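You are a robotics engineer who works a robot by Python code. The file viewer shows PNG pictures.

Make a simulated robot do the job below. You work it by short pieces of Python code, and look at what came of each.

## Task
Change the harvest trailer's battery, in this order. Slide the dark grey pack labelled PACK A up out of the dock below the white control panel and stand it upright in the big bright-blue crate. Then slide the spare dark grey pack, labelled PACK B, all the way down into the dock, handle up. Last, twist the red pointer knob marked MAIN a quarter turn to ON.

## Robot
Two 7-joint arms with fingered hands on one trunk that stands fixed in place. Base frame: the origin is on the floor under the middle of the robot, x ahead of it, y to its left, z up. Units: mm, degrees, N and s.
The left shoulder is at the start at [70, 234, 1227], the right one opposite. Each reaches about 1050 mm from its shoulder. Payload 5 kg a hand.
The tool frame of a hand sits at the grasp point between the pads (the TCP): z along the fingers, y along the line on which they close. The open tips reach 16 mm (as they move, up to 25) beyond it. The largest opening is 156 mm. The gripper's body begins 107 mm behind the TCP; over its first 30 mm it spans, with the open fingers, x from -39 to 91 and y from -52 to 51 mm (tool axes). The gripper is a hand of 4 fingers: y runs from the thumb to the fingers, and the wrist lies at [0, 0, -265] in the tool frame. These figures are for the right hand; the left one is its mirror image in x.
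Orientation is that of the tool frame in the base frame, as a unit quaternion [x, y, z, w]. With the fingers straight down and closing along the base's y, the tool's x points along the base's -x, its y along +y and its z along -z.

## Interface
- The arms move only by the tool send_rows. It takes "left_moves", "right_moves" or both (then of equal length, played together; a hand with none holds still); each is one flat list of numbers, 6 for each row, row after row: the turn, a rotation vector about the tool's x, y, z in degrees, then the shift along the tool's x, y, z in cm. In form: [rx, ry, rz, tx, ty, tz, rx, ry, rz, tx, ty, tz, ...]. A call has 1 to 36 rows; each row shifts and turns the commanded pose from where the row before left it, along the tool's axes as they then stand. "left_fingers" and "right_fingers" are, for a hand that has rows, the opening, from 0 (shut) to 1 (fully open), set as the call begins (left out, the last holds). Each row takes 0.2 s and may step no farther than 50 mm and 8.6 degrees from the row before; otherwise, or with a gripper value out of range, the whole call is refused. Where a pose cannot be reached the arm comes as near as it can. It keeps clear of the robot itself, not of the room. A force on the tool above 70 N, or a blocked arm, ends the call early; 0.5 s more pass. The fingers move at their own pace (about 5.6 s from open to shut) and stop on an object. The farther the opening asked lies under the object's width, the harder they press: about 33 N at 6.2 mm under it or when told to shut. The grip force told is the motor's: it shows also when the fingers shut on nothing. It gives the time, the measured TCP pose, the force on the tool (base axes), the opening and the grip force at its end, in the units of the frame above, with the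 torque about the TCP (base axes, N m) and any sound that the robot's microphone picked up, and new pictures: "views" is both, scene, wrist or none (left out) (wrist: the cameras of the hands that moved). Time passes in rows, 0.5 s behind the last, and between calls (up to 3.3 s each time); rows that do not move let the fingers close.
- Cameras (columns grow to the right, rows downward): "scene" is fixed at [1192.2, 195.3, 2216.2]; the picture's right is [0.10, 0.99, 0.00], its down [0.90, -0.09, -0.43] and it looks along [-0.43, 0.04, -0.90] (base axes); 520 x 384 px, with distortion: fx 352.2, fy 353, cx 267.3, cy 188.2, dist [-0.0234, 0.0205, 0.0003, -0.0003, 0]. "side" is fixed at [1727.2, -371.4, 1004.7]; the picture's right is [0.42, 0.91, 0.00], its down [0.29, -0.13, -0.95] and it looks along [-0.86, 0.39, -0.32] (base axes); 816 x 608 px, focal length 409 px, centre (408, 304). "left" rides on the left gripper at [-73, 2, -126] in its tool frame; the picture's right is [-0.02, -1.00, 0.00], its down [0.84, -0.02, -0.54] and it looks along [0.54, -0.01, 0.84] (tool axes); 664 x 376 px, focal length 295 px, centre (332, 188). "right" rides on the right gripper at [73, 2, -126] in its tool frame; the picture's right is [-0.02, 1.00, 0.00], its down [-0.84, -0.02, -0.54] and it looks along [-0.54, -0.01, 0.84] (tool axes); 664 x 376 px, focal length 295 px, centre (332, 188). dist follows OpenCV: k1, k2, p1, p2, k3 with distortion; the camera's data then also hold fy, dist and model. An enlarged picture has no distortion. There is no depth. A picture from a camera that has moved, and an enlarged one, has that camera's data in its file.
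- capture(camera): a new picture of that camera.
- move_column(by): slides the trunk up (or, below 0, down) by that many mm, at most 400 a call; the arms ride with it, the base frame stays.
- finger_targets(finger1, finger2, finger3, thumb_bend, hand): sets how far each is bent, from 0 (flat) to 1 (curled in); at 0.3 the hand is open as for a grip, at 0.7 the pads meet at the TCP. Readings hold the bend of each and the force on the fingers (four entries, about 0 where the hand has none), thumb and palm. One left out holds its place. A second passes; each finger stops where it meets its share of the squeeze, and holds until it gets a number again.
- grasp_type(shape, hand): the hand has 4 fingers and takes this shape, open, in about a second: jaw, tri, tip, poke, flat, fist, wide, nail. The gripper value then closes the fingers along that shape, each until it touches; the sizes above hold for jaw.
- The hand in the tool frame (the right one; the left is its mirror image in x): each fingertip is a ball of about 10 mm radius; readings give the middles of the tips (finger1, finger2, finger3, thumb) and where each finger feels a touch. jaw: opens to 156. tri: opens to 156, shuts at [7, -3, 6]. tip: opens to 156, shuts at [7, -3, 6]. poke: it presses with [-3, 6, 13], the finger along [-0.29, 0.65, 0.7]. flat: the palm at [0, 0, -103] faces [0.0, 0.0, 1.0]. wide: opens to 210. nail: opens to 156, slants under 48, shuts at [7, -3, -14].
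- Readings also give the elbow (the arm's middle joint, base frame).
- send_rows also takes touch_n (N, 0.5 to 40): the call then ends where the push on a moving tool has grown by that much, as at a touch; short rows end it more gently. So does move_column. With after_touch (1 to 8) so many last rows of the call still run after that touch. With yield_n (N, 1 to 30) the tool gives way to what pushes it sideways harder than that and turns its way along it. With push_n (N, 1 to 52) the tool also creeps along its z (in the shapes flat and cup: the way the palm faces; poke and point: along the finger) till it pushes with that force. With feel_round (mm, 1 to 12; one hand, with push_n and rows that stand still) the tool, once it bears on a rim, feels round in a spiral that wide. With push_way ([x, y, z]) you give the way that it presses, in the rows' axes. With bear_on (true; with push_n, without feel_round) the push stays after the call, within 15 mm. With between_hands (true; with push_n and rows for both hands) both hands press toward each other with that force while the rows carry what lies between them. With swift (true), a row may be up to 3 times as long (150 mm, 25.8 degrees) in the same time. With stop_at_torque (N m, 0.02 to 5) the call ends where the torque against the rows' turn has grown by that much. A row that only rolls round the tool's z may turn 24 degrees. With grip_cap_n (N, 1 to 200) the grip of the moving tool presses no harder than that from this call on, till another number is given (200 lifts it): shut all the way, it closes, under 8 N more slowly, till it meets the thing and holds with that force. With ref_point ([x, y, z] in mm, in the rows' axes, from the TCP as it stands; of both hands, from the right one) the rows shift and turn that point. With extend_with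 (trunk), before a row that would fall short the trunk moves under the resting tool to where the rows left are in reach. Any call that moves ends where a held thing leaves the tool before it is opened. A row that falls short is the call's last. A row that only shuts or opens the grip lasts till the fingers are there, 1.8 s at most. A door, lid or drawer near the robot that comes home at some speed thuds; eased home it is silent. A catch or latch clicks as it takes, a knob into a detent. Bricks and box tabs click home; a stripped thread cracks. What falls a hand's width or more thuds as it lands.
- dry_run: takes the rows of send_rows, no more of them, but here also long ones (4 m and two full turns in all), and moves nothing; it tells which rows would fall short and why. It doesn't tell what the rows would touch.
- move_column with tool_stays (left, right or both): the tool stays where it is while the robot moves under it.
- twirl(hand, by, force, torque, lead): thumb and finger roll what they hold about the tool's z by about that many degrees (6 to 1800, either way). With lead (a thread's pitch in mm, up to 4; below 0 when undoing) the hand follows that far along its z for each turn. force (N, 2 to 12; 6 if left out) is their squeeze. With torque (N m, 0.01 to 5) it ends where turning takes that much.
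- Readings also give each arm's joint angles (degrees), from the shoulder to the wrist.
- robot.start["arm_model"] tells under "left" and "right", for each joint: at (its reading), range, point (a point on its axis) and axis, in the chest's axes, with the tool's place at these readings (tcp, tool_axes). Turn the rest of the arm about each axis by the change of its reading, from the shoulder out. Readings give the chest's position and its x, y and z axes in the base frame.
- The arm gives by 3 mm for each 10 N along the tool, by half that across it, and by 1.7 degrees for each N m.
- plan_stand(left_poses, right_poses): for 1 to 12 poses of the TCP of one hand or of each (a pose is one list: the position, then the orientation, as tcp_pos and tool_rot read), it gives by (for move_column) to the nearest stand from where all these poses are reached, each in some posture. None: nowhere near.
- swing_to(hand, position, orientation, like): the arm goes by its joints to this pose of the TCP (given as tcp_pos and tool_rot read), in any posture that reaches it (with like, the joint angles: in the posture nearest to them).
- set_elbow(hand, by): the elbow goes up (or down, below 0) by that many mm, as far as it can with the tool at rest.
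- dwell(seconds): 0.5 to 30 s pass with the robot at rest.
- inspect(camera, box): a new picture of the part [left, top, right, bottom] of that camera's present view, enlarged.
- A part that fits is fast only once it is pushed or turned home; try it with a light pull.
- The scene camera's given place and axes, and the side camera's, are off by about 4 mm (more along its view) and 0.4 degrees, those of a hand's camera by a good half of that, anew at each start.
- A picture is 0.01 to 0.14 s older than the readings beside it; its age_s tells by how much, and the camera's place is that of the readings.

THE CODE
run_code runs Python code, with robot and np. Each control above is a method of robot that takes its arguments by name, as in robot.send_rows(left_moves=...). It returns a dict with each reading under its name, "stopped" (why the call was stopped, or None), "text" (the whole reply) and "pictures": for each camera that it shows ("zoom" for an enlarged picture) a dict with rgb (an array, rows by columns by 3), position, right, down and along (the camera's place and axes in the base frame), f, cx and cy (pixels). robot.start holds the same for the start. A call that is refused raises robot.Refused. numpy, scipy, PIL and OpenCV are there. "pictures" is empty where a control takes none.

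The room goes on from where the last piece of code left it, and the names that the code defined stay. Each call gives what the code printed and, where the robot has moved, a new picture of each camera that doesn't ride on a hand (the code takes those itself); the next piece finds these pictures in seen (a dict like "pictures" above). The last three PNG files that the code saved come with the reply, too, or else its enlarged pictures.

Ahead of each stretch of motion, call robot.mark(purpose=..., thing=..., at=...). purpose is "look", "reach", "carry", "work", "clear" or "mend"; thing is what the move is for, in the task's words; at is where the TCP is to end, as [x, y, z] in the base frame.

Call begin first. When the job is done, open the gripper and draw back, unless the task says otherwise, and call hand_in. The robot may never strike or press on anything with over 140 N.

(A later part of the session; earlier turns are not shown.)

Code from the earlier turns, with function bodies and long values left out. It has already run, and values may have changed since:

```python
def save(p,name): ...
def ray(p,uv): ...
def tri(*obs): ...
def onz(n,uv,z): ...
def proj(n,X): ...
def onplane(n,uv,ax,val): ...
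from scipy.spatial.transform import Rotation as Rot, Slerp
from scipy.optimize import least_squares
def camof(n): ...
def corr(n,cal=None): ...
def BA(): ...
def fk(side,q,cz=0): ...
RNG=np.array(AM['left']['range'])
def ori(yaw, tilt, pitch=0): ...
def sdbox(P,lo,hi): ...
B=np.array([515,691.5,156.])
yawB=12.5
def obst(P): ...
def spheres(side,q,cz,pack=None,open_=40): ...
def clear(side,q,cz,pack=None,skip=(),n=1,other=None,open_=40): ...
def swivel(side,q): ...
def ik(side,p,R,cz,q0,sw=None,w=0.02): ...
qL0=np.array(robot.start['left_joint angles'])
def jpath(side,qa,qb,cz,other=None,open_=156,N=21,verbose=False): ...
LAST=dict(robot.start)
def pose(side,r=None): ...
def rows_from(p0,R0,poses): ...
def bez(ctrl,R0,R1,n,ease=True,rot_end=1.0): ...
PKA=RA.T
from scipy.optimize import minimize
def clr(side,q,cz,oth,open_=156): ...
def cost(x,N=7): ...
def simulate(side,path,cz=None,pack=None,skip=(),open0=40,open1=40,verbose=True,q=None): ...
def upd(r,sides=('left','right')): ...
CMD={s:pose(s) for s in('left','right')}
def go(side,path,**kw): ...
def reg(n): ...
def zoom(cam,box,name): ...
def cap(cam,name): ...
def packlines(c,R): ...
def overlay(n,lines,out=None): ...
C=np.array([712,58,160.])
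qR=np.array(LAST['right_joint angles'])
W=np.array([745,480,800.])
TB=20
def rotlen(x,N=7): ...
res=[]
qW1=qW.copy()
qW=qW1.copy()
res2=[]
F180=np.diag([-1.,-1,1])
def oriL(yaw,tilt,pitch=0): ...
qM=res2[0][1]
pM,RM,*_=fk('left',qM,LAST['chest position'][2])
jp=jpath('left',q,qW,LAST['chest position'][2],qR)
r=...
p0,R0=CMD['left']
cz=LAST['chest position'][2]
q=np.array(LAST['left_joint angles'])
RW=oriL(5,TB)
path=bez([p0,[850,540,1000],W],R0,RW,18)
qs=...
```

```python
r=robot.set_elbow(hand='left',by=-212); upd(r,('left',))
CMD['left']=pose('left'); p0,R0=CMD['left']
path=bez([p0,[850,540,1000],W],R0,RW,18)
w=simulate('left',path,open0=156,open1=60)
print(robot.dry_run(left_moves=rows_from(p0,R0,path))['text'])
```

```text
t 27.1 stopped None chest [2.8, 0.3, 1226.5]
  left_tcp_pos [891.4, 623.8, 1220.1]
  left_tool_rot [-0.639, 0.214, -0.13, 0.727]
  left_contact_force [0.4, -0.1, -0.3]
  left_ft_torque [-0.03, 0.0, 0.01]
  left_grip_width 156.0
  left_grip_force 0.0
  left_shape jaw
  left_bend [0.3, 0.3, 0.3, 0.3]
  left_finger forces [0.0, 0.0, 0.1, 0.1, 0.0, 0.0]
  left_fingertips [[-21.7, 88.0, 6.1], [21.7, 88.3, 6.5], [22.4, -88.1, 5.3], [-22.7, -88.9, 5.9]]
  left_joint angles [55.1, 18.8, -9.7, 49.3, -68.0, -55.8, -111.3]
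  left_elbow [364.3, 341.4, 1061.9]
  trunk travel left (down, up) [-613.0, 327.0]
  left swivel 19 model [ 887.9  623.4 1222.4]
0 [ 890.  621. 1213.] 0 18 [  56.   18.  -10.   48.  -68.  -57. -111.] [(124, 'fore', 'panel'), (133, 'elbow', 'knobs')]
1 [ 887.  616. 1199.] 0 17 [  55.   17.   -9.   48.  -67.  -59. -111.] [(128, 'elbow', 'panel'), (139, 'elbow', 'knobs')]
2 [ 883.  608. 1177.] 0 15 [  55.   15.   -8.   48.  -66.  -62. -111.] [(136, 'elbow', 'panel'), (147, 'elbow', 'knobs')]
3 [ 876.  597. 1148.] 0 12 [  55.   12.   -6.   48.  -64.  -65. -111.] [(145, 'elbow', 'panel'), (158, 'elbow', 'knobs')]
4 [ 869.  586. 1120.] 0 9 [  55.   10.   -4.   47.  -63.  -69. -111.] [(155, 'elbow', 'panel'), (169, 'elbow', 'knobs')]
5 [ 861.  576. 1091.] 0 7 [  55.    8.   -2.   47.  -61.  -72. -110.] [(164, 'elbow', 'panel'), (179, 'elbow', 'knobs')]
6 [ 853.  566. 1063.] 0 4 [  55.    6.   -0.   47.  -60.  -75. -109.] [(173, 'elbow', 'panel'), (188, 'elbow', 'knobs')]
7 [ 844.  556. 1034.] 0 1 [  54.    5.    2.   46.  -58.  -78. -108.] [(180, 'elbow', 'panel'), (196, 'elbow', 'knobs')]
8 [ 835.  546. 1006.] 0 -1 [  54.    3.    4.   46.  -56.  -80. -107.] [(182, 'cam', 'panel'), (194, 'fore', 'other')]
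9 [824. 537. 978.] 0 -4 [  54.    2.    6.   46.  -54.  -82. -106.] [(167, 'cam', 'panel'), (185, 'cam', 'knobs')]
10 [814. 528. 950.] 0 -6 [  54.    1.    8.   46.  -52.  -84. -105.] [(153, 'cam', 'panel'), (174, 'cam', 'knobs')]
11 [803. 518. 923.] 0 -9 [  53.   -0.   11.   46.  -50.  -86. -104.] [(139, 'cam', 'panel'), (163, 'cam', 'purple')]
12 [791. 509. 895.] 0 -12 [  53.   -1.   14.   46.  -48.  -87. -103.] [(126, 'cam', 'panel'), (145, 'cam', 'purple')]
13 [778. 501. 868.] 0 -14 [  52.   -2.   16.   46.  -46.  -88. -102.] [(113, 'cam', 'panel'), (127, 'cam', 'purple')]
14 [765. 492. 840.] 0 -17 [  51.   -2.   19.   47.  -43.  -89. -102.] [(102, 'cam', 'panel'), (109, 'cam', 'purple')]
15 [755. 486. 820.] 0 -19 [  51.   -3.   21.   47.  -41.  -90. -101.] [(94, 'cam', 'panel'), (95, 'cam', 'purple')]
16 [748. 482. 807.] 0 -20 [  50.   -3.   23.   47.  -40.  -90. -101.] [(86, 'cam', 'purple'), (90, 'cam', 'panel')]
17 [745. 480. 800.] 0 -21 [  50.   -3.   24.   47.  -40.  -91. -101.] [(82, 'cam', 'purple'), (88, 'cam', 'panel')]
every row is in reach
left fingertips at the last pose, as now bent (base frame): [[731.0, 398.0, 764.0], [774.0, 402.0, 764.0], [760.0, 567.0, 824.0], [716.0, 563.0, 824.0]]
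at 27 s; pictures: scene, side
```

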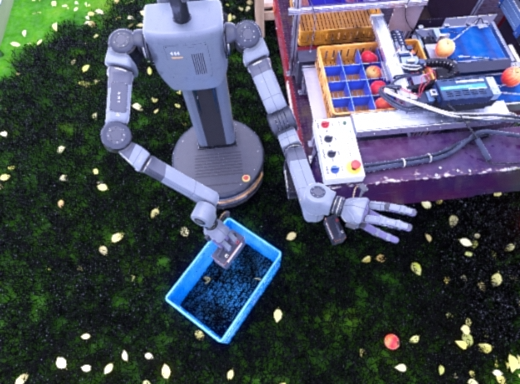

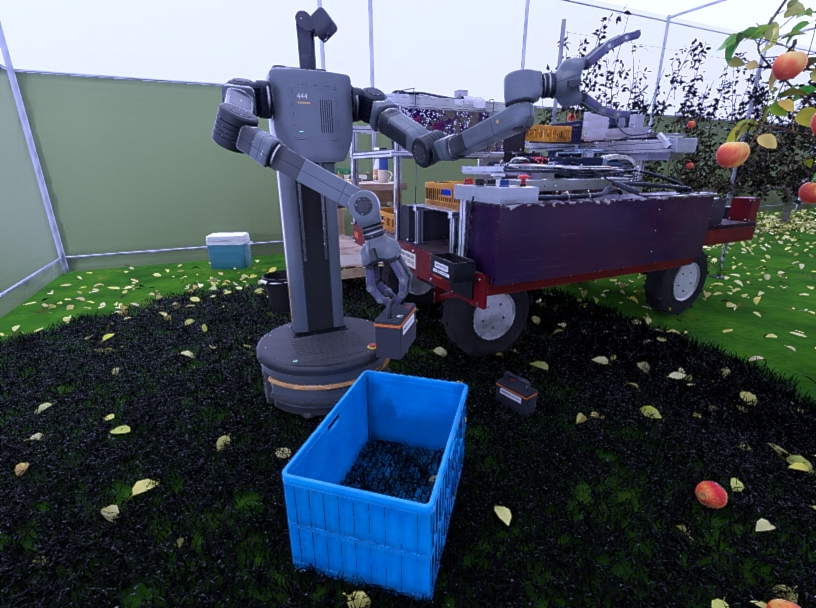

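```python
r=go('left',path,left_fingers=38/156)
q=np.array(LAST['left_joint angles']);qR=np.array(LAST['right_joint angles'])
for z in range(1227,700,-40): print(z,clear('left',q,z,None,other=qR,n=3),clear('right',qR,z,PKA,n=2))
zoom('scene',[225,60,365,230],'c_6')
```

```text
t 31.6 stopped None chest [2.6, 0.6, 1226.2]
  left_tcp_pos [744.6, 480.2, 801.7]
  left_tool_rot [0.984, 0.043, -0.007, -0.175]
  left_contact_force [-0.1, 0.0, -0.7]
  left_ft_torque [-0.01, 0.01, 0.01]
  left_grip_width 38.0
  left_grip_force 0.1
  left_shape jaw
  left_bend [0.61, 0.61, 0.61, 0.6]
  left_finger forces [0.1, 0.0, 0.0, 0.0, 0.0, 0.1]
  left_fingertips [[-22.0, 28.3, 5.6], [22.4, 28.6, 6.2], [22.2, -27.4, 6.6], [-21.5, -29.2, 6.5]]
  left_joint angles [49.7, -3.4, 24.2, 48.8, -40.1, -90.8, -101.6]
  left_elbow [355.4, 226.6, 1023.8]
  left joints allow a turn about the tool's z of [100.0, -280.0]
  trunk travel left (down, up) [-613.0, 327.0]
  left swivel -21 model [742.4 480.9 802. ]
1227 [(80, 'cam', 'purple'), (85, 'cam', 'panel'), (122, 'cam', 'knobs')] [(220, 'pack', 'crate'), (293, 'pack', 'dock')]
1187 [(70, 'cam', 'purple'), (85, 'cam', 'panel'), (130, 'cam', 'knobs')] [(186, 'pack', 'crate'), (296, 'pack', 'dock')]
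1147 [(70, 'cam', 'purple'), (89, 'cam', 'panel'), (147, 'cam', 'knobs')] [(154, 'pack', 'crate'), (296, 'cam', 'dock')]
1107 [(70, 'cam', 'purple'), (105, 'cam', 'panel'), (156, 'tip', 'endplate')] [(127, 'pack', 'crate'), (295, 'cam', 'dock')]
1067 [(70, 'cam', 'purple'), (130, 'cam', 'panel'), (150, 'tip', 'endplate')] [(107, 'pack', 'crate'), (295, 'cam', 'dock')]
1027 [(70, 'cam', 'purple'), (120, 'fore', 'dock'), (122, 'cam', 'endplate')] [(97, 'pack', 'crate'), (295, 'pack', 'ground')]
987 [(70, 'cam', 'purple'), (92, 'fore', 'dock'), (102, 'cam', 'endplate')] [(96, 'pack', 'crate'), (255, 'pack', 'ground')]
947 [(70, 'cam', 'purple'), (71, 'fore', 'dock'), (91, 'cam', 'endplate')] [(96, 'pack', 'crate'), (215, 'pack', 'ground')]
907 [(61, 'fore', 'dock'), (70, 'cam', 'purple'), (91, 'cam', 'endplate')] [(96, 'pack', 'crate'), (175, 'pack', 'ground')]
867 [(60, 'fore', 'dock'), (75, 'cam', 'purple'), (91, 'cam', 'endplate')] [(91, 'fing', 'crate'), (135, 'pack', 'ground')]
827 [(60, 'fore', 'dock'), (91, 'cam', 'endplate'), (93, 'cam', 'purple')] [(82, 'fing', 'crate'), (95, 'pack', 'ground')]
787 [(66, 'fore', 'dock'), (92, 'cam', 'endplate'), (105, 'cam', 'bed')] [(55, 'pack', 'ground'), (66, 'hand', 'crate')]
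747 [(82, 'elbow', 'dock'), (98, 'fing', 'crate'), (102, 'cam', 'endplate')] [(15, 'pack', 'ground'), (60, 'hand', 'crate')]
707 [(80, 'fing', 'crate'), (102, 'elbow', 'dock'), (123, 'cam', 'endplate')] [(-25, 'pack', 'ground'), (47, 'fore', 'crate')]
at 32 s; pictures: scene, side, c_6.png
```

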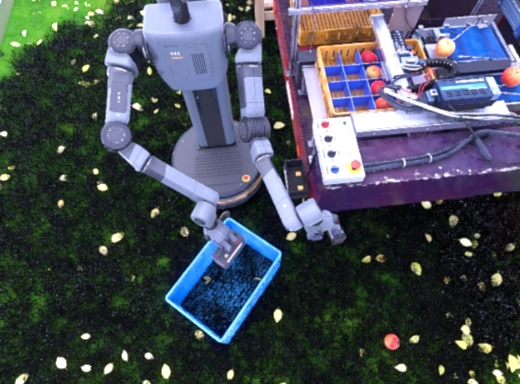

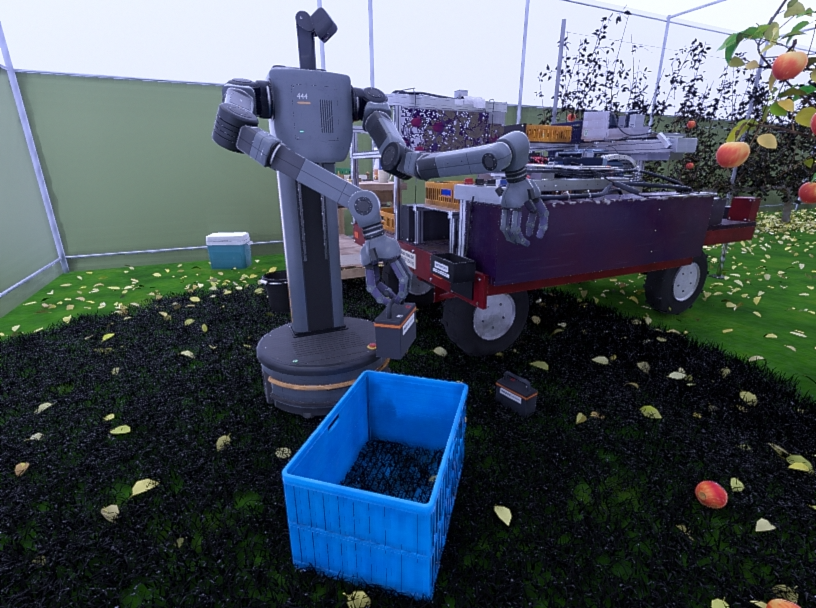

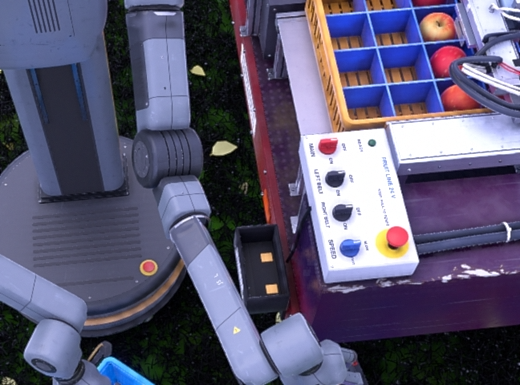

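```python
def col(by,**kw):
    z0=LAST['chest position'][2]
    r=robot.move_column(by=by,**kw);upd(r)
    for s in CMD: CMD[s]=pose(s)
    return r
robot.mark(purpose='carry',thing='PACK A',at=C.tolist())
r=col(-400)
RB=oriL(yawB,TB); preB=B-RB[:,2]*45
for cz in(790,765,745):
    p0,R0=pose('left');p0=p0+[0,0,cz-LAST['chest position'][2]]
    path=bez([p0,[730,600,200],[600,680,200],preB],R0,RB,14)+bez([preB,B],RB,RB,3)
    print(cz,simulate('left',path,cz=cz,verbose=(cz==745)))
cap('left','l_7')
```

```text
t 37.3 stopped None chest [2.3, 1.0, 827.2]
  left_tcp_pos [743.8, 481.2, 401.4]
  left_tool_rot [0.984, 0.043, -0.007, -0.175]
  left_contact_force [0.1, -0.8, 0.2]
  left_ft_torque [-0.02, -0.03, 0.01]
  left_grip_width 38.0
  left_grip_force 0.0
  left_shape jaw
  left_bend [0.61, 0.61, 0.61, 0.6]
  left_finger forces [0.1, 0.0, 0.0, 0.0, 0.0, 0.1]
  left_fingertips [[-22.0, 28.3, 5.6], [22.4, 28.6, 6.2], [22.2, -27.4, 6.6], [-21.5, -29.2, 6.5]]
  left_joint angles [49.9, -3.6, 24.6, 48.7, -40.6, -90.6, -101.7]
  left_elbow [354.9, 223.9, 622.7]
  right_tcp_pos [709.2, 54.5, 254.0]
  right_tool_rot [0.341, 0.927, 0.148, 0.053]
  right_contact_force [0.8, 0.0, -20.2]
  right_ft_torque [-0.03, 0.05, -0.03]
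  right_grip_width 8.8
  right_grip_force 32.8
  right_shape jaw
  right_bend [0.69, 0.69, 0.68, 0.68]
  right_finger forces [28.9, 27.7, 30.0, 0.0, 32.9, 0.0]
  right_fingertips [[22.2, 13.0, 5.8], [-22.1, 12.7, 5.4], [-22.2, -14.2, 4.8], [21.3, -11.9, 6.0]]
  right_touch [[21.9, 7.4, 4.9], [-22.4, 5.0, 4.9], [-21.2, -8.1, 5.2], [21.5, -7.0, 4.4]]
  right_joint angles [71.6, 14.7, -109.9, 71.3, 73.8, -44.0, 16.2]
  right_elbow [394.1, -293.7, 705.9]
  trunk travel left (down, up) [-213.0, 727.0]
  left swivel -22 model [743.3 480.7 403.8]
  right swivel 98 model [710.1  53.8 255.3]
790 (5, 'fore', 'endplate')
765 (14, 'fore', 'endplate')
0 [743. 487. 314.] 0 -21 [  50.   -3.   25.   47.  -40.  -90. -101.] [(78, 'elbow', 'dock'), (98, 'fing', 'crate')]
1 [741. 498. 302.] 0 -21 [  50.   -2.   25.   45.  -40.  -88. -101.] [(72, 'elbow', 'dock'), (101, 'fing', 'crate')]
2 [736. 516. 286.] 0 -20 [  50.    0.   26.   43.  -39.  -86. -101.] [(62, 'elbow', 'dock'), (107, 'fore', 'endplate')]
3 [727. 540. 267.] 0 -20 [  49.    2.   27.   41.  -38.  -84. -101.] [(51, 'elbow', 'dock'), (86, 'fore', 'endplate')]
4 [713. 564. 249.] 0 -19 [  48.    4.   28.   40.  -37.  -82. -101.] [(44, 'elbow', 'dock'), (66, 'fore', 'endplate')]
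5 [696. 587. 234.] 0 -18 [  47.    6.   29.   41.  -37.  -80. -102.] [(42, 'elbow', 'dock'), (48, 'fore', 'endplate')]
6 [676. 608. 222.] 0 -18 [  44.    7.   30.   43.  -36.  -80. -104.] [(33, 'fore', 'endplate'), (45, 'elbow', 'dock')]
7 [652. 628. 213.] 0 -17 [  41.    7.   32.   46.  -35.  -80. -106.] [(22, 'fore', 'endplate'), (45, 'fore', 'dockplate')]
8 [625. 646. 207.] 0 -17 [  38.    7.   34.   50.  -34.  -80. -108.] [(20, 'fore', 'endplate'), (41, 'fore', 'dockplate')]
9 [597. 660. 202.] 0 -17 [  35.    7.   36.   55.  -34.  -80. -110.] [(20, 'fore', 'endplate'), (39, 'fore', 'dockplate')]
10 [566. 670. 200.] 0 -17 [  32.    6.   38.   61.  -33.  -81. -113.] [(25, 'fore', 'endplate'), (27, 'wrist', 'bed')]
11 [543. 675. 199.] 0 -16 [  29.    5.   40.   65.  -33.  -82. -115.] [(21, 'wrist', 'bed'), (28, 'fore', 'endplate')]
12 [526. 677. 198.] 0 -16 [  27.    4.   41.   68.  -32.  -83. -116.] [(21, 'wrist', 'bed'), (29, 'fore', 'endplate')]
13 [518. 676. 198.] 0 -17 [  26.    3.   41.   70.  -32.  -83. -116.] [(21, 'wrist', 'bed'), (29, 'fore', 'endplate')]
14 [517. 680. 188.] 0 -16 [  26.    4.   41.   68.  -32.  -82. -116.] [(32, 'wrist', 'bed'), (38, 'fore', 'endplate')]
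15 [516. 688. 167.] 0 -15 [  26.    5.   41.   64.  -31.  -79. -115.] [(53, 'fore', 'endplate'), (53, 'wrist', 'bed')]
16 [515. 692. 156.] 0 -15 [  26.    6.   42.   62.  -31.  -77. -114.] [(60, 'fore', 'endplate'), (63, 'wrist', 'bed')]
745 (20, 'fore', 'endplate')
at 37 s; pictures: scene, side, l_7.png
```

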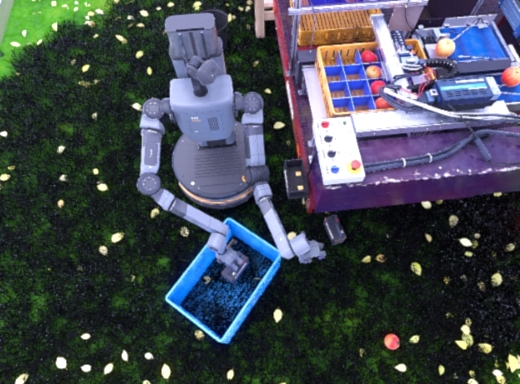

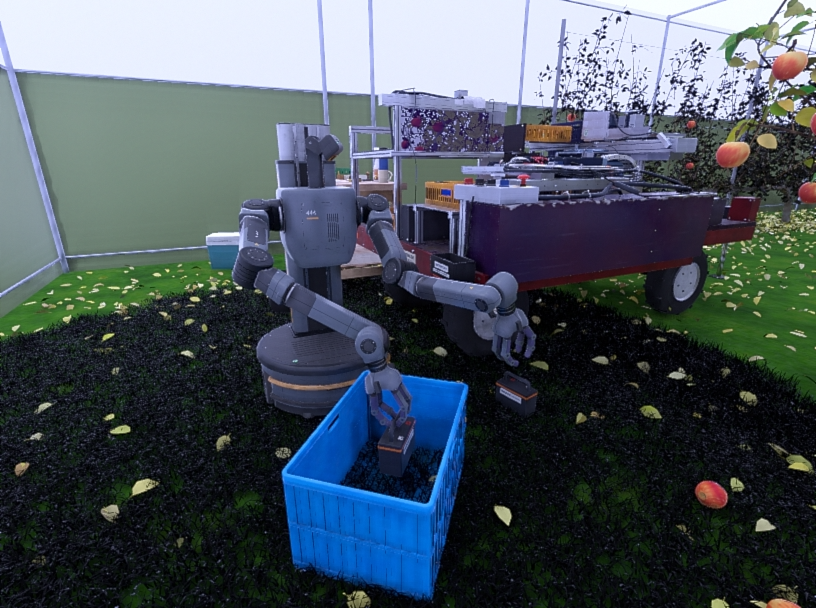

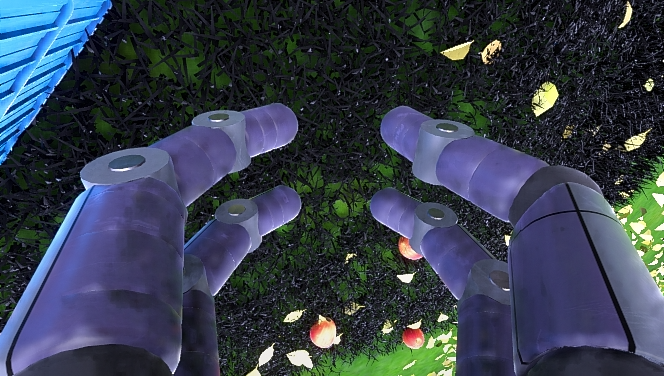

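```python
r=col(-106,touch_n=12)
cap('right','r_8');zoom('side',[330,350,470,510],'s_8')
```

```text
t 43.6 stopped the force on the tool changed by as much as was asked; the commanded pose is now the measured one chest [0.8, 0.2, 731.3]
  left_tcp_pos [743.3, 482.1, 304.6]
  left_tool_rot [0.984, 0.043, -0.006, -0.175]
  left_contact_force [-0.2, 0.8, 0.3]
  left_ft_torque [-0.02, -0.04, 0.0]
  left_grip_width 38.0
  left_grip_force 0.1
  left_shape jaw
  left_bend [0.61, 0.61, 0.61, 0.6]
  left_finger forces [0.0, 0.0, 0.0, 0.0, 0.0, 0.0]
  left_fingertips [[-22.0, 28.3, 5.6], [22.4, 28.6, 6.2], [22.2, -27.4, 6.6], [-21.5, -29.2, 6.5]]
  left_joint angles [49.7, -3.6, 24.6, 48.7, -40.5, -90.5, -101.7]
  left_elbow [357.2, 225.5, 528.0]
  right_tcp_pos [709.3, 54.4, 162.2]
  right_tool_rot [0.34, 0.927, 0.147, 0.054]
  right_contact_force [0.4, 0.2, -15.1]
  right_ft_torque [-0.11, -0.03, 0.03]
  right_grip_width 8.9
  right_grip_force 32.8
  right_shape jaw
  right_bend [0.69, 0.69, 0.69, 0.68]
  right_finger forces [29.3, 29.2, 29.3, 0.0, 32.7, 0.0]
  right_fingertips [[22.2, 13.0, 5.8], [-22.1, 12.7, 5.4], [-21.8, -13.2, 5.2], [22.2, -11.3, 6.5]]
  right_touch [[21.6, 7.3, 5.2], [-21.7, 7.1, 5.0], [-22.3, -6.9, 5.8], [23.2, -6.5, 5.2]]
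  right_joint angles [71.5, 15.1, -109.1, 72.0, 73.1, -44.8, 16.5]
  right_elbow [392.7, -294.6, 612.4]
  trunk travel left (down, up) [-117.0, 823.0]
  left swivel -22 model [742.4 480.4 305.4]
  right swivel 97 model [709.6  54.4 163.8]
at 44 s; pictures: scene, side, r_8.png, s_8.png
```

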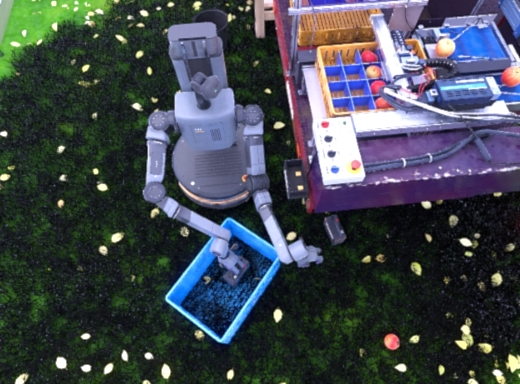

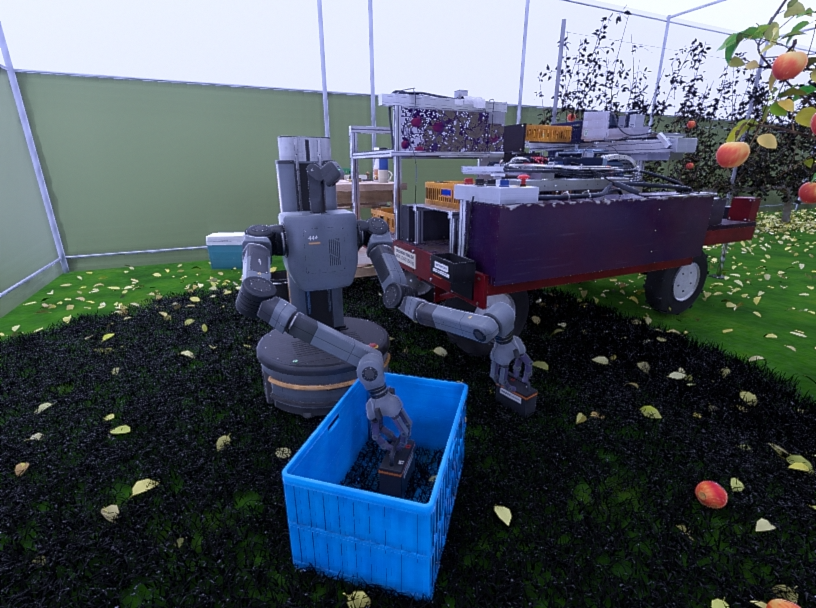

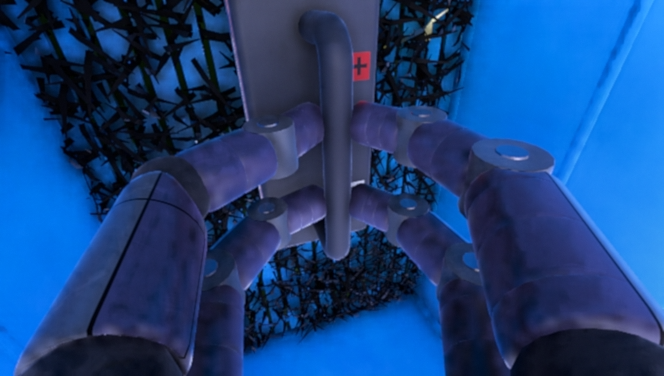

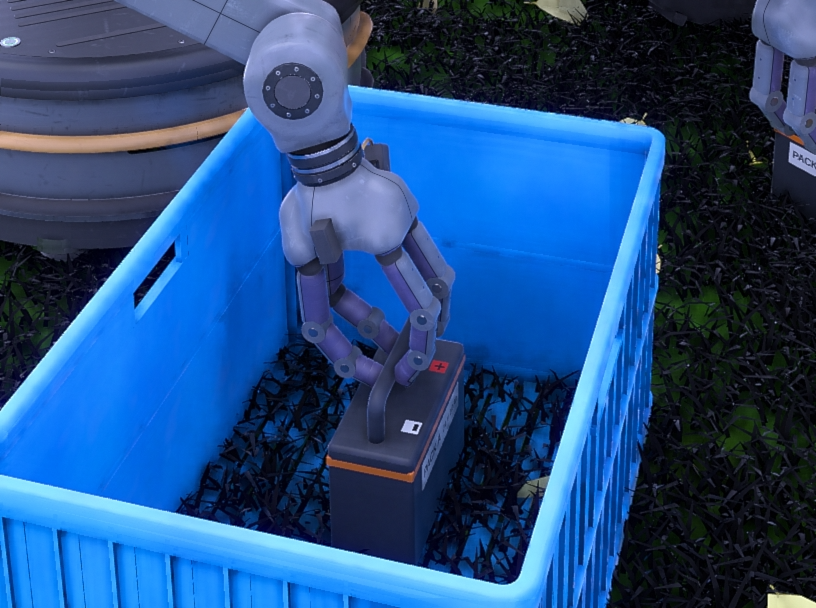

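```python
p0,R0=CMD['right']
r=go('right',[(p0-[0,0,3.5],R0)])
if r['right_contact_force'][2]>-9:
    p0,R0=CMD['right']; out=np.array([660,-50,430.])
    robot.mark(purpose='clear',thing='PACK A',at=out.tolist())
    r=go('right',[(p0,R0)],right_fingers=40/156)
    path=bez([p0,p0-R0[:,2]*70,p0+[-15,-20,200],out],R0,R0,11)
    print(simulate('right',path,verbose=False))
    r=go('right',path)
zoom('side',[330,350,470,510],'s_9')
```

```text
t 44.1 stopped None chest [0.4, 0.1, 731.5]
  right_tcp_pos [710.5, 55.4, 161.5]
  right_tool_rot [0.339, 0.928, 0.148, 0.054]
  right_contact_force [-0.5, -0.2, -9.5]
  right_ft_torque [-0.14, -0.02, 0.0]
  right_grip_width 8.9
  right_grip_force 32.9
  right_shape jaw
  right_bend [0.69, 0.69, 0.69, 0.68]
  right_finger forces [29.5, 29.1, 29.5, 0.1, 32.6, 0.0]
  right_fingertips [[22.2, 13.0, 5.8], [-22.1, 12.7, 5.4], [-21.8, -13.2, 5.2], [22.2, -11.3, 6.5]]
  right_touch [[22.0, 6.7, 5.0], [-21.8, 7.4, 5.1], [-22.0, -6.9, 5.1], [21.5, -6.9, 5.2]]
  right_joint angles [71.3, 14.9, -109.0, 71.7, 73.1, -44.8, 16.3]
  right_elbow [396.5, -298.1, 608.2]
  right joints allow a turn about the tool's z of [190.0, -190.0]
  trunk travel left (down, up) [-117.0, 823.0]
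  right swivel 97 model [709.4  55.4 162.7]
at 44 s; pictures: scene, side, s_9.png
```

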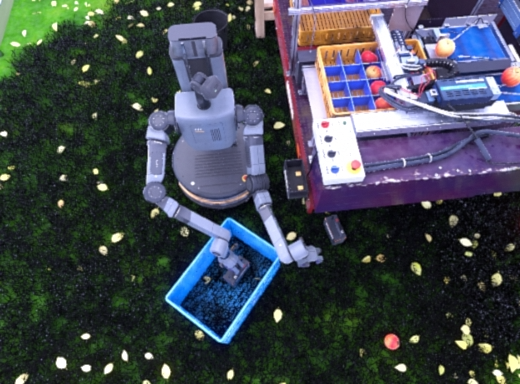

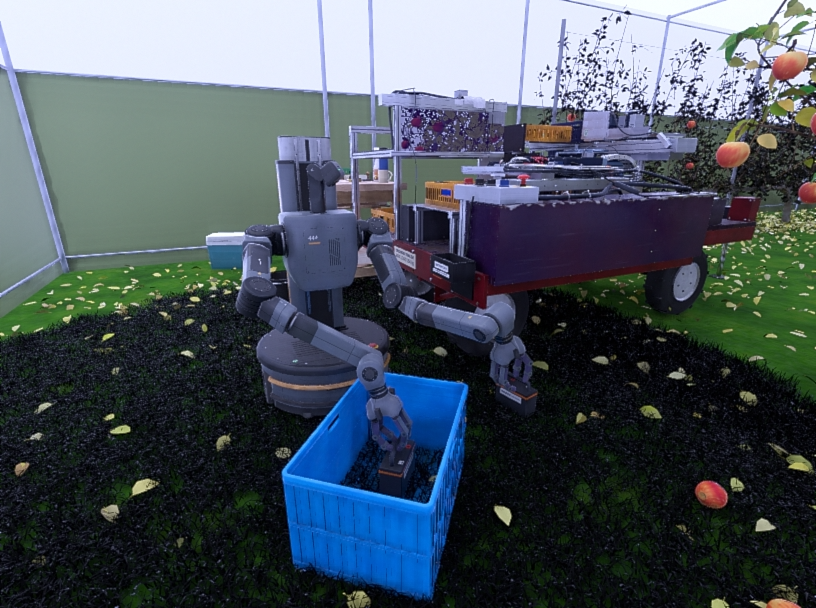

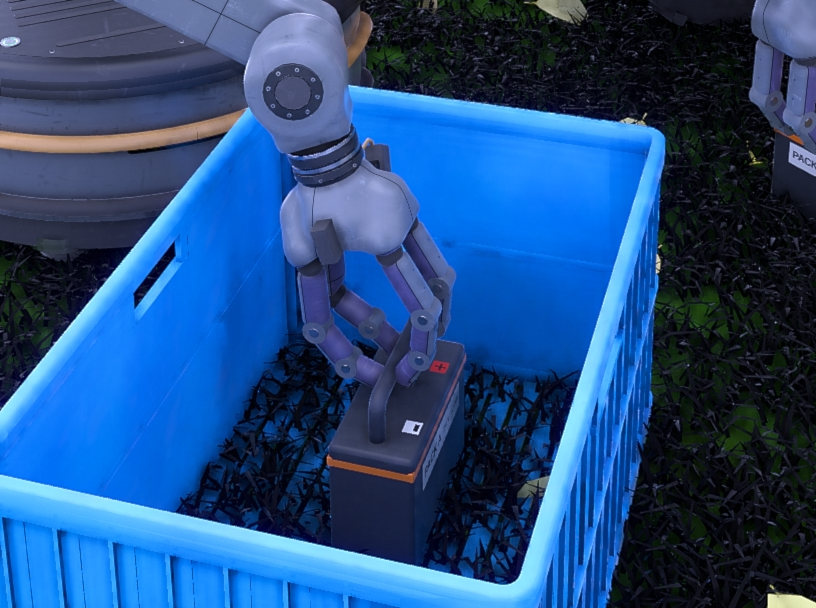

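```python
p0,R0=CMD['right']
r=go('right',[(p0-[0,0,4],R0)])
p0,R0=CMD['right']; out=np.array([660,-50,430.])
robot.mark(purpose='clear',thing='PACK A',at=out.tolist())
r=go('right',[(p0,R0)],right_fingers=40/156)
path=bez([p0,p0-R0[:,2]*70,p0+[-15,-20,200],out],R0,R0,11)
print(simulate('right',path,verbose=False))
if r['right_grip_width']>30: r=go('right',path)
zoom('side',[330,350,470,510],'s_9')
```

```text
t 44.5 stopped None chest [0.5, 0.7, 731.7]
  right_tcp_pos [710.7, 55.6, 161.1]
  right_tool_rot [0.339, 0.927, 0.149, 0.054]
  right_contact_force [-4.1, -2.5, -0.2]
  right_ft_torque [-0.09, 0.06, 0.05]
  right_grip_width 8.9
  right_grip_force 32.7
  right_shape jaw
  right_bend [0.69, 0.69, 0.69, 0.68]
  right_finger forces [29.4, 29.3, 29.7, 0.0, 32.2, 0.0]
  right_fingertips [[22.7, 12.9, 4.6], [-22.1, 12.7, 5.4], [-21.8, -13.2, 5.2], [22.2, -11.3, 6.5]]
  right_touch [[22.0, 6.8, 3.2], [-21.4, 7.1, 3.9], [-22.0, -7.2, 4.6], [22.3, -7.2, 5.4]]
  right_joint angles [71.2, 14.8, -109.0, 71.5, 73.1, -44.7, 16.1]
  right_elbow [396.4, -290.4, 608.4]
  right joints allow a turn about the tool's z of [190.0, -190.0]
  trunk travel left (down, up) [-117.0, 823.0]
  right swivel 97 model [709.7  55.6 162. ]
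t 48.0 stopped None chest [0.5, 0.7, 731.5]
  right_tcp_pos [708.9, 53.9, 161.7]
  right_tool_rot [0.34, 0.927, 0.15, 0.054]
  right_contact_force [0.0, -0.6, -0.7]
  right_mean force [-0.1, -0.17, -2.39]
  right_ft_torque [0.0, 0.02, -0.02]
  right_grip_width 40.3
  right_grip_force 0.1
  right_shape jaw
  right_bend [0.6, 0.6, 0.6, 0.6]
  right_finger forces [0.0, 0.0, 0.1, 0.0, 0.0, 0.0]
  right_fingertips [[22.1, 29.6, 6.7], [-22.3, 28.6, 5.9], [-21.8, -29.5, 7.0], [21.8, -28.9, 5.6]]
  right_joint angles [71.0, 15.4, -108.7, 72.2, 72.7, -44.8, 16.3]
  right_elbow [395.2, -298.2, 607.9]
  right joints allow a turn about the tool's z of [190.0, -190.0]
  trunk travel left (down, up) [-117.0, 823.0]
  right swivel 96 model [707.4  53.8 161.7]
(53, 'hand', 'crate')
t 50.7 stopped None chest [0.6, 0.6, 731.3]
  right_tcp_pos [660.7, -48.5, 428.5]
  right_tool_rot [0.339, 0.927, 0.15, 0.053]
  right_contact_force [-0.3, -0.2, -0.3]
  right_ft_torque [0.0, 0.01, 0.02]
  right_grip_width 40.3
  right_grip_force 0.1
  right_shape jaw
  right_bend [0.6, 0.6, 0.6, 0.6]
  right_finger forces [0.1, 0.1, 0.0, 0.0, 0.0, 0.0]
  right_fingertips [[22.1, 29.6, 6.7], [-22.3, 28.6, 5.9], [-21.8, -29.5, 7.0], [21.8, -28.9, 5.6]]
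  right_joint angles [91.6, 44.1, -99.2, 110.1, 82.8, -64.4, 17.9]
  right_elbow [347.7, -455.0, 733.3]
  right joints allow a turn about the tool's z of [150.0, -190.0]
  trunk travel left (down, up) [-117.0, 823.0]
  right swivel 95 model [660.3 -48.8 429.5]
at 51 s; pictures: scene, side, s_9.png
```

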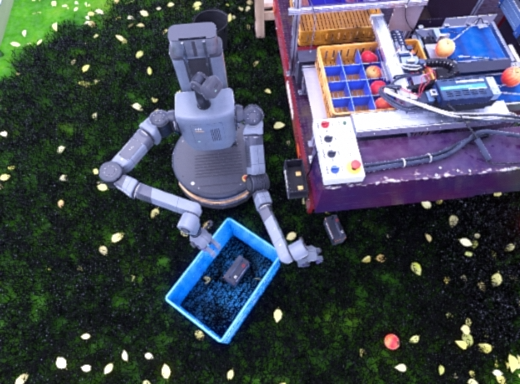

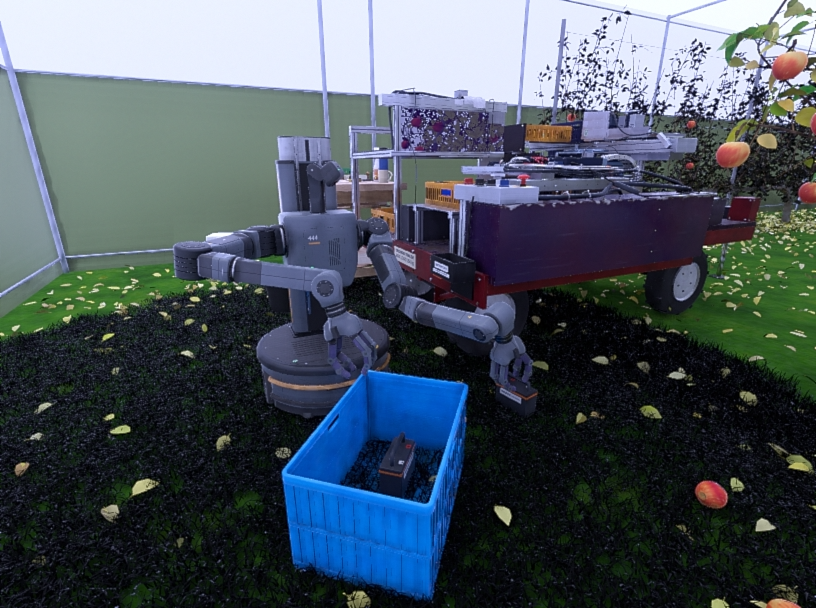

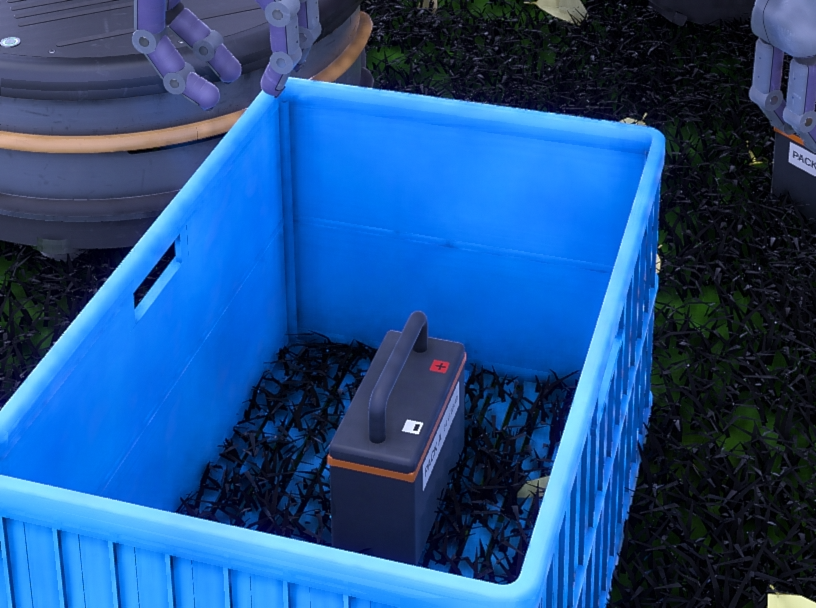

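```python
CMD['left']=pose('left')
def sim2(side,path,cz,q,pack=None,skip=()):
    w=[];o=np.array(LAST['right_joint angles'])
    for p,R in path:
        q,e=ik(side,np.array(p),R,cz,q);w.append(clear(side,q,cz,pack,skip,other=o,open_=36)[0]+(round(e),))
    return q,min(w)
for tb in(22,26,30):
  for cz in(731,690):
    RB=oriL(yawB,tb); preB=B-RB[:,2]*45; PK=oriL(0,tb).T
    p0,R0=pose('left');p0=p0+[0,0,cz-731]
    path=bez([p0,[690,540,200],[550,620,200],preB],R0,RB,14,rot_end=.6)+bez([preB,B],RB,RB,3)
    q,w=sim2('left',path,cz,np.array(LAST['left_joint angles']))
    E=np.array([735,475,260.])
    path2=bez([B,B+[0,0,20]],RB,RB,2)+bez([B+[0,0,20],[580,620,185],[680,520,190],E],RB,oriL(5,tb),12)
    q2,w2=sim2('left',path2,cz,q,PK,(('pack','ground'),))
    print(tb,cz,w,w2,round(swivel('left',q2)),min(clear('left',q2,z,PK,(('pack','ground'),))[0] for z in range(cz,1450,25)))
```

```text
22 731 (9, 'wrist', 'endplate', 0) (27, 'wrist', 'endplate', 0) -21 (65, 'fing', 'crate')
22 690 (10, 'wrist', 'endplate', 0) (27, 'wrist', 'endplate', 0) -22 (65, 'fing', 'crate')
26 731 (13, 'wrist', 'endplate', 0) (30, 'wrist', 'endplate', 0) -20 (63, 'fing', 'crate')
26 690 (13, 'wrist', 'endplate', 0) (30, 'wrist', 'endplate', 0) -20 (63, 'fing', 'crate')
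30 731 (17, 'wrist', 'endplate', 0) (37, 'wrist', 'endplate', 0) -18 (60, 'hand', 'crate')
30 690 (18, 'wrist', 'endplate', 0) (37, 'elbow', 'base', 0) -19 (60, 'hand', 'crate')
at 51 s; pictures: none, as the robot has not moved
```

```python
TB=27;RB=oriL(yawB,TB);PKB=oriL(0,TB).T;cz=731
RzB=Rot.from_euler('z',yawB,degrees=True).as_matrix()
def packclear(q,cz,op=36):
    nm,P,r=spheres('left',q,cz,None,op);Q=(P-B)@RzB
    return (np.minimum(sdbox(Q,[-78,-36,-156],[78,36,-36]),np.minimum(sdbox(Q,[-60,0,0],[60,0,0]),sdbox(np.abs(Q)*[1,1,0]+Q*[0,0,1],[60,0,-36],[60,0,0]))-7)-r).min()
q0=np.array(LAST['left_joint angles']);p0,R0=pose('left')
preB=B-RB[:,2]*42
out=[]
for c1 in([735,520,190],[720,550,170],[740,560,170],[720,520,150]):
  for c2 in([640,640,170],[660,660,180],[620,640,160],[670,640,160]):
    path=bez([p0,c1,c2,preB],R0,RB,14,rot_end=.5);q=q0;w=[];pc=[]
    for p,R in path:
        q,e=ik('left',p,R,cz,q);w.append(clear('left',q,cz,open_=36)[0]);pc.append(packclear(q,cz))
    print(c1,c2,min(w),round(min(pc)),round(swivel('left',q)))
```

```text
[735, 520, 190] [640, 640, 170] (33, 'wrist', 'endplate') 21 -13
[735, 520, 190] [660, 660, 180] (34, 'wrist', 'endplate') 23 -13
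[735, 520, 190] [620, 640, 160] (34, 'wrist', 'endplate') 19 -13
[735, 520, 190] [670, 640, 160] (34, 'wrist', 'endplate') 19 -13
[720, 550, 170] [640, 640, 170] (33, 'wrist', 'endplate') 21 -13
[720, 550, 170] [660, 660, 180] (34, 'wrist', 'endplate') 22 -13
[720, 550, 170] [620, 640, 160] (34, 'wrist', 'endplate') 18 -13
[720, 550, 170] [670, 640, 160] (34, 'wrist', 'endplate') 18 -13
[740, 560, 170] [640, 640, 170] (33, 'wrist', 'endplate') 20 -13
[740, 560, 170] [660, 660, 180] (34, 'wrist', 'endplate') 22 -13
[740, 560, 170] [620, 640, 160] (34, 'wrist', 'endplate') 18 -13
[740, 560, 170] [670, 640, 160] (34, 'wrist', 'endplate') 18 -13
[720, 520, 150] [640, 640, 170] (33, 'wrist', 'endplate') 20 -13
[720, 520, 150] [660, 660, 180] (34, 'wrist', 'endplate') 21 -13
[720, 520, 150] [620, 640, 160] (34, 'wrist', 'endplate') 18 -13
[720, 520, 150] [670, 640, 160] (34, 'wrist', 'endplate') 18 -13
at 51 s; pictures: none, as the robot has not moved
```

```python
path=bez([p0,[728,530,185],[640,645,175],preB],R0,RB,14,rot_end=.5)
print(simulate('left',path,open0=36,open1=36))
d=robot.dry_run(left_moves=rows_from(p0,R0,path+[(B,RB)]));print(d['text'])
assert 'every row is in reach' in d['text']
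robot.mark(purpose='reach',thing='PACK B',at=B.tolist())
r=go('left',path,left_fingers=35/156)
zoom('left',[200,0,460,230],'l_10');overlay('l_10',packlines(B,RzB),'l_10o')
zoom('side',[420,265,560,425],'s_10')
```

```text
0 [741. 484. 297.] 0 -21 [  50.   -3.   25.   48.  -41.  -90. -101.] [(87, 'fing', 'crate'), (88, 'elbow', 'dock')]
1 [739. 491. 283.] 0 -21 [  49.   -2.   25.   46.  -41.  -88. -100.] [(85, 'elbow', 'dock'), (86, 'fing', 'crate')]
2 [733. 503. 263.] 0 -20 [ 48.  -1.  25.  44. -41. -86. -98.] [(81, 'elbow', 'dock'), (90, 'fing', 'crate')]
3 [722. 522. 240.] 0 -19 [ 47.   0.  25.  42. -41. -83. -96.] [(76, 'elbow', 'dock'), (95, 'hand', 'crate')]
4 [707. 543. 221.] 0 -18 [ 46.   2.  25.  41. -41. -82. -95.] [(74, 'elbow', 'dock'), (87, 'fore', 'crate')]
5 [689. 565. 207.] 0 -17 [ 44.   3.  26.  41. -41. -80. -94.] [(74, 'fore', 'crate'), (75, 'elbow', 'dock')]
6 [669. 587. 196.] 0 -16 [ 41.   4.  26.  43. -42. -80. -94.] [(68, 'fore', 'crate'), (79, 'elbow', 'dock')]
7 [645. 608. 190.] 0 -16 [ 38.   4.  28.  48. -41. -79. -97.] [(75, 'wrist', 'endplate'), (76, 'fore', 'crate')]
8 [620. 627. 187.] 0 -15 [  35.    4.   30.   52.  -40.  -79. -100.] [(58, 'wrist', 'endplate'), (82, 'wrist', 'bed')]
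9 [593. 644. 186.] 0 -15 [  31.    4.   32.   58.  -39.  -80. -103.] [(44, 'wrist', 'endplate'), (66, 'wrist', 'bed')]
10 [564. 658. 188.] 0 -14 [  28.    4.   34.   63.  -38.  -80. -106.] [(35, 'wrist', 'endplate'), (52, 'wrist', 'bed')]
11 [542. 666. 190.] 0 -14 [  26.    3.   35.   67.  -37.  -81. -109.] [(33, 'wrist', 'endplate'), (44, 'wrist', 'bed')]
12 [527. 671. 192.] 0 -14 [  24.    3.   36.   70.  -37.  -81. -110.] [(33, 'wrist', 'endplate'), (40, 'wrist', 'bed')]
13 [519. 673. 193.] 0 -13 [  23.    2.   36.   72.  -37.  -82. -111.] [(34, 'wrist', 'endplate'), (39, 'wrist', 'bed')]
(33, 'wrist', 'endplate')
every row is in reach
left fingertips at the last pose, as now bent (base frame): [[500.0, 665.0, 136.0], [543.0, 674.0, 136.0], [532.0, 723.0, 162.0], [489.0, 714.0, 162.0]]
t 54.5 stopped None chest [0.6, 0.7, 731.2]
  left_tcp_pos [521.6, 672.1, 191.4]
  left_tool_rot [0.967, 0.106, -0.027, -0.23]
  left_contact_force [-0.7, -0.9, 0.6]
  left_ft_torque [0.0, -0.02, 0.02]
  left_grip_width 34.6
  left_grip_force 0.0
  left_shape jaw
  left_bend [0.61, 0.61, 0.61, 0.61]
  left_finger forces [0.0, 0.0, 0.0, 0.0, 0.1, 0.0]
  left_fingertips [[-22.1, 26.8, 5.9], [22.7, 27.2, 6.3], [21.7, -26.7, 6.2], [-21.9, -27.2, 6.4]]
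  left_joint angles [23.0, 3.1, 35.5, 71.0, -35.9, -82.0, -110.5]
  left_elbow [233.6, 271.0, 421.3]
  left joints allow a turn about the tool's z of [110.0, -290.0]
  trunk travel left (down, up) [-117.0, 823.0]
  left swivel -12 model [521.1 672.7 192.6]
at 54 s; pictures: scene, side, l_10.png, l_10o.png, s_10.png
```

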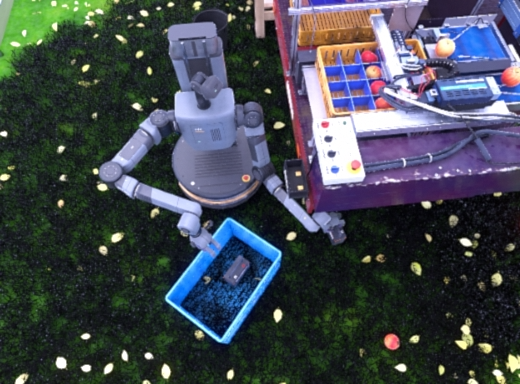

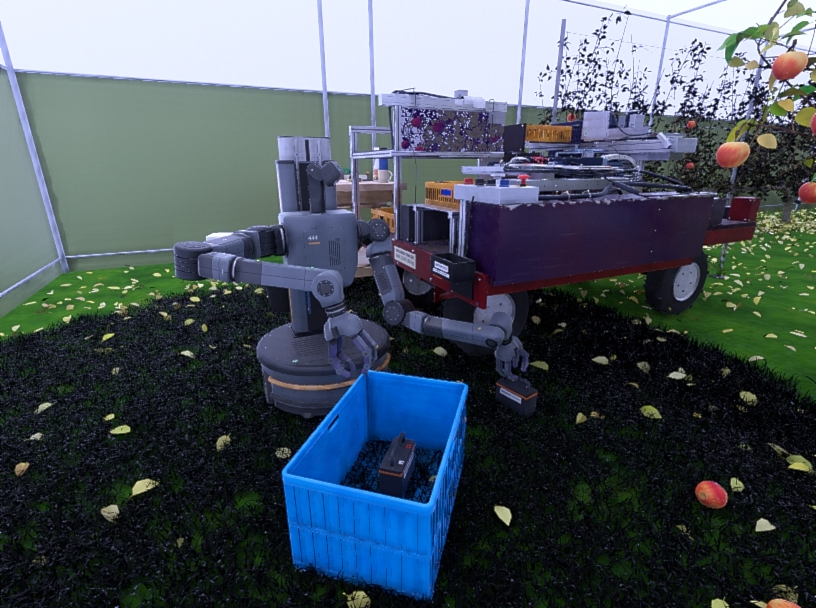

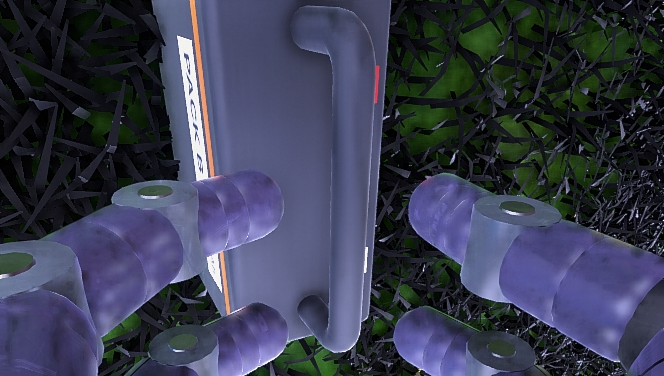

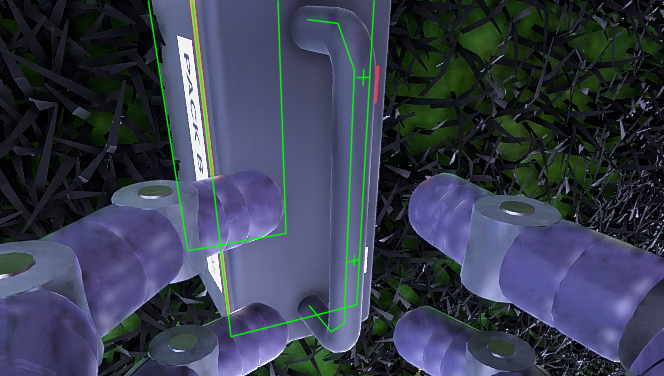

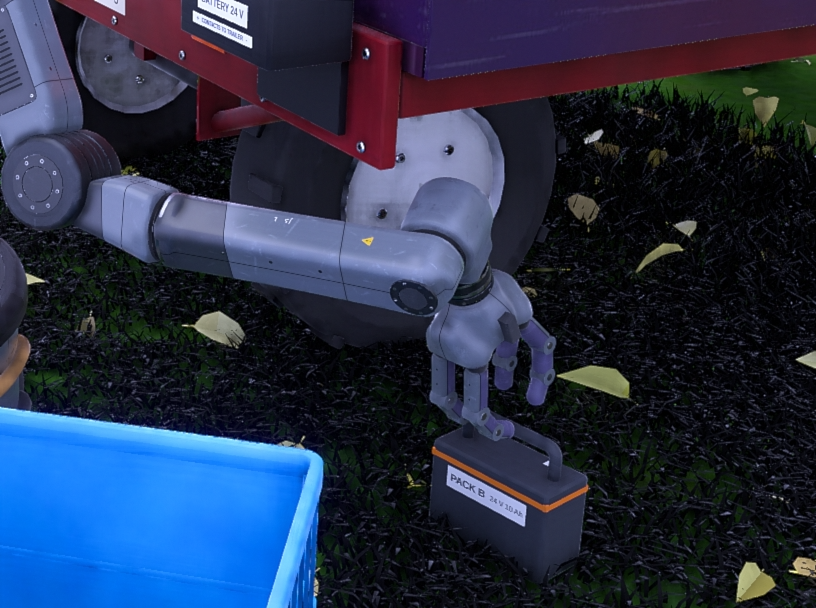

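```python
def linedist(n,X1,X2,uv):
    a,b=proj(n,X1),proj(n,X2);d=(b-a)/np.linalg.norm(b-a);e=np.array(uv)-a;return d[0]*e[1]-d[1]*e[0]
def fres(x):
    c=x[:3];R=Rot.from_euler('z',x[3],degrees=True).as_matrix();T=lambda v:c+R@np.array(v,float);n='l_10'
    r=list((proj(n,T([-60,0,-36]))-(312,32))/2)+list((proj(n,T([60,0,-36]))-(314,311))/2)
    r+=[linedist(n,T([-48,0,0]),T([48,0,0]),uv) for uv in[(353.5,100),(345,300)]]
    r+=[linedist(n,T([-78,-36.5,-51.8]),T([78,-36.5,-51.8]),uv)/2 for uv in[(192,0),(227,310)]]
    r.append((c[2]-156.3)/1)
    return r
s=least_squares(fres,np.r_[B,yawB]);print(s.x,s.fun.round(1))
Bf=s.x[:3];yf=s.x[3]
p0,R0=pose('left')
for t in LAST['left_fingertips']: print(t,proj('l_10',p0+R0@t).round())
print('bar in tool',R0.T@(Bf-p0))
```

```text
[518.685145   692.92248673 155.95516299  12.47712464] [-1.8 -0.1 -2.1  0.2  0.7  0.7  0.1  0.5 -0.3]
[-22.1, 26.8, 5.9] [250. 194.]
[22.7, 27.2, 6.3] [259. 323.]
[21.7, -26.7, 6.2] [421. 325.]
[-21.9, -27.2, 6.4] [441. 198.]
bar in tool [ 1.80499119 -2.74260883 41.08076079]
at 54 s; pictures: none, as the robot has not moved
```

```python
B=np.array([517.8,692.7,156.]);gB=B+RB[:,2]*1.5
CMD['left']=pose('left');p0,R0=CMD['left']
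r=go('left',bez([p0,gB],R0,RB,4))
if np.linalg.norm(r['left_contact_force'])<6 and np.linalg.norm(pose('left')[0]-gB)<4:
    r=go('left',[(gB,RB)],left_fingers=0)
zoom('left',[200,0,460,280],'l_11');zoom('side',[480,345,560,425],'s_11')
```

```text
t 55.6 stopped None chest [0.1, 0.2, 729.9]
  left_tcp_pos [517.8, 693.7, 155.7]
  left_tool_rot [0.966, 0.109, -0.023, -0.234]
  left_contact_force [-0.3, -0.2, 0.0]
  left_ft_torque [0.0, 0.0, -0.02]
  left_grip_width 34.6
  left_grip_force 0.0
  left_shape jaw
  left_bend [0.61, 0.61, 0.61, 0.61]
  left_finger forces [0.1, 0.0, 0.0, 0.0, 0.0, 0.0]
  left_fingertips [[-22.1, 26.8, 5.9], [22.7, 27.2, 6.3], [21.7, -26.7, 6.2], [-21.9, -27.2, 6.4]]
  left_joint angles [23.3, 5.4, 36.9, 64.4, -35.2, -76.2, -108.8]
  left_elbow [231.1, 285.0, 422.6]
  left joints allow a turn about the tool's z of [110.0, -290.0]
  trunk travel left (down, up) [-117.0, 823.0]
  left swivel -11 model [517.5 694.4 155.7]
t 57.7 stopped None chest [0.3, 0.4, 729.9]
  left_tcp_pos [517.2, 694.7, 154.0]
  left_tool_rot [0.966, 0.108, -0.023, -0.233]
  left_contact_force [0.9, 0.1, 0.1]
  left_mean force [-0.01, -0.08, -0.03]
  left_ft_torque [-0.05, 0.05, -0.06]
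  left_grip_width 9.1
  left_grip_force 32.9
  left_shape jaw
  left_bend [0.68, 0.68, 0.69, 0.68]
  left_finger forces [29.9, 29.7, 28.0, 0.0, 30.3, 0.0]
  left_fingertips [[-21.8, 14.2, 6.2], [21.9, 14.0, 5.9], [22.3, -12.0, 5.2], [-21.7, -12.2, 4.6]]
  left_touch [[-21.1, 8.5, 4.7], [21.8, 7.8, 5.3], [21.8, -5.8, 5.3], [-21.2, -6.6, 4.7]]
  left_joint angles [23.2, 5.4, 36.9, 64.4, -35.2, -76.2, -108.9]
  left_elbow [231.2, 285.2, 418.9]
  left joints allow a turn about the tool's z of [110.0, -290.0]
  trunk travel left (down, up) [-117.0, 823.0]
  left swivel -11 model [516.5 694.4 154.9]
at 58 s; pictures: scene, side, l_11.png, s_11.png
```

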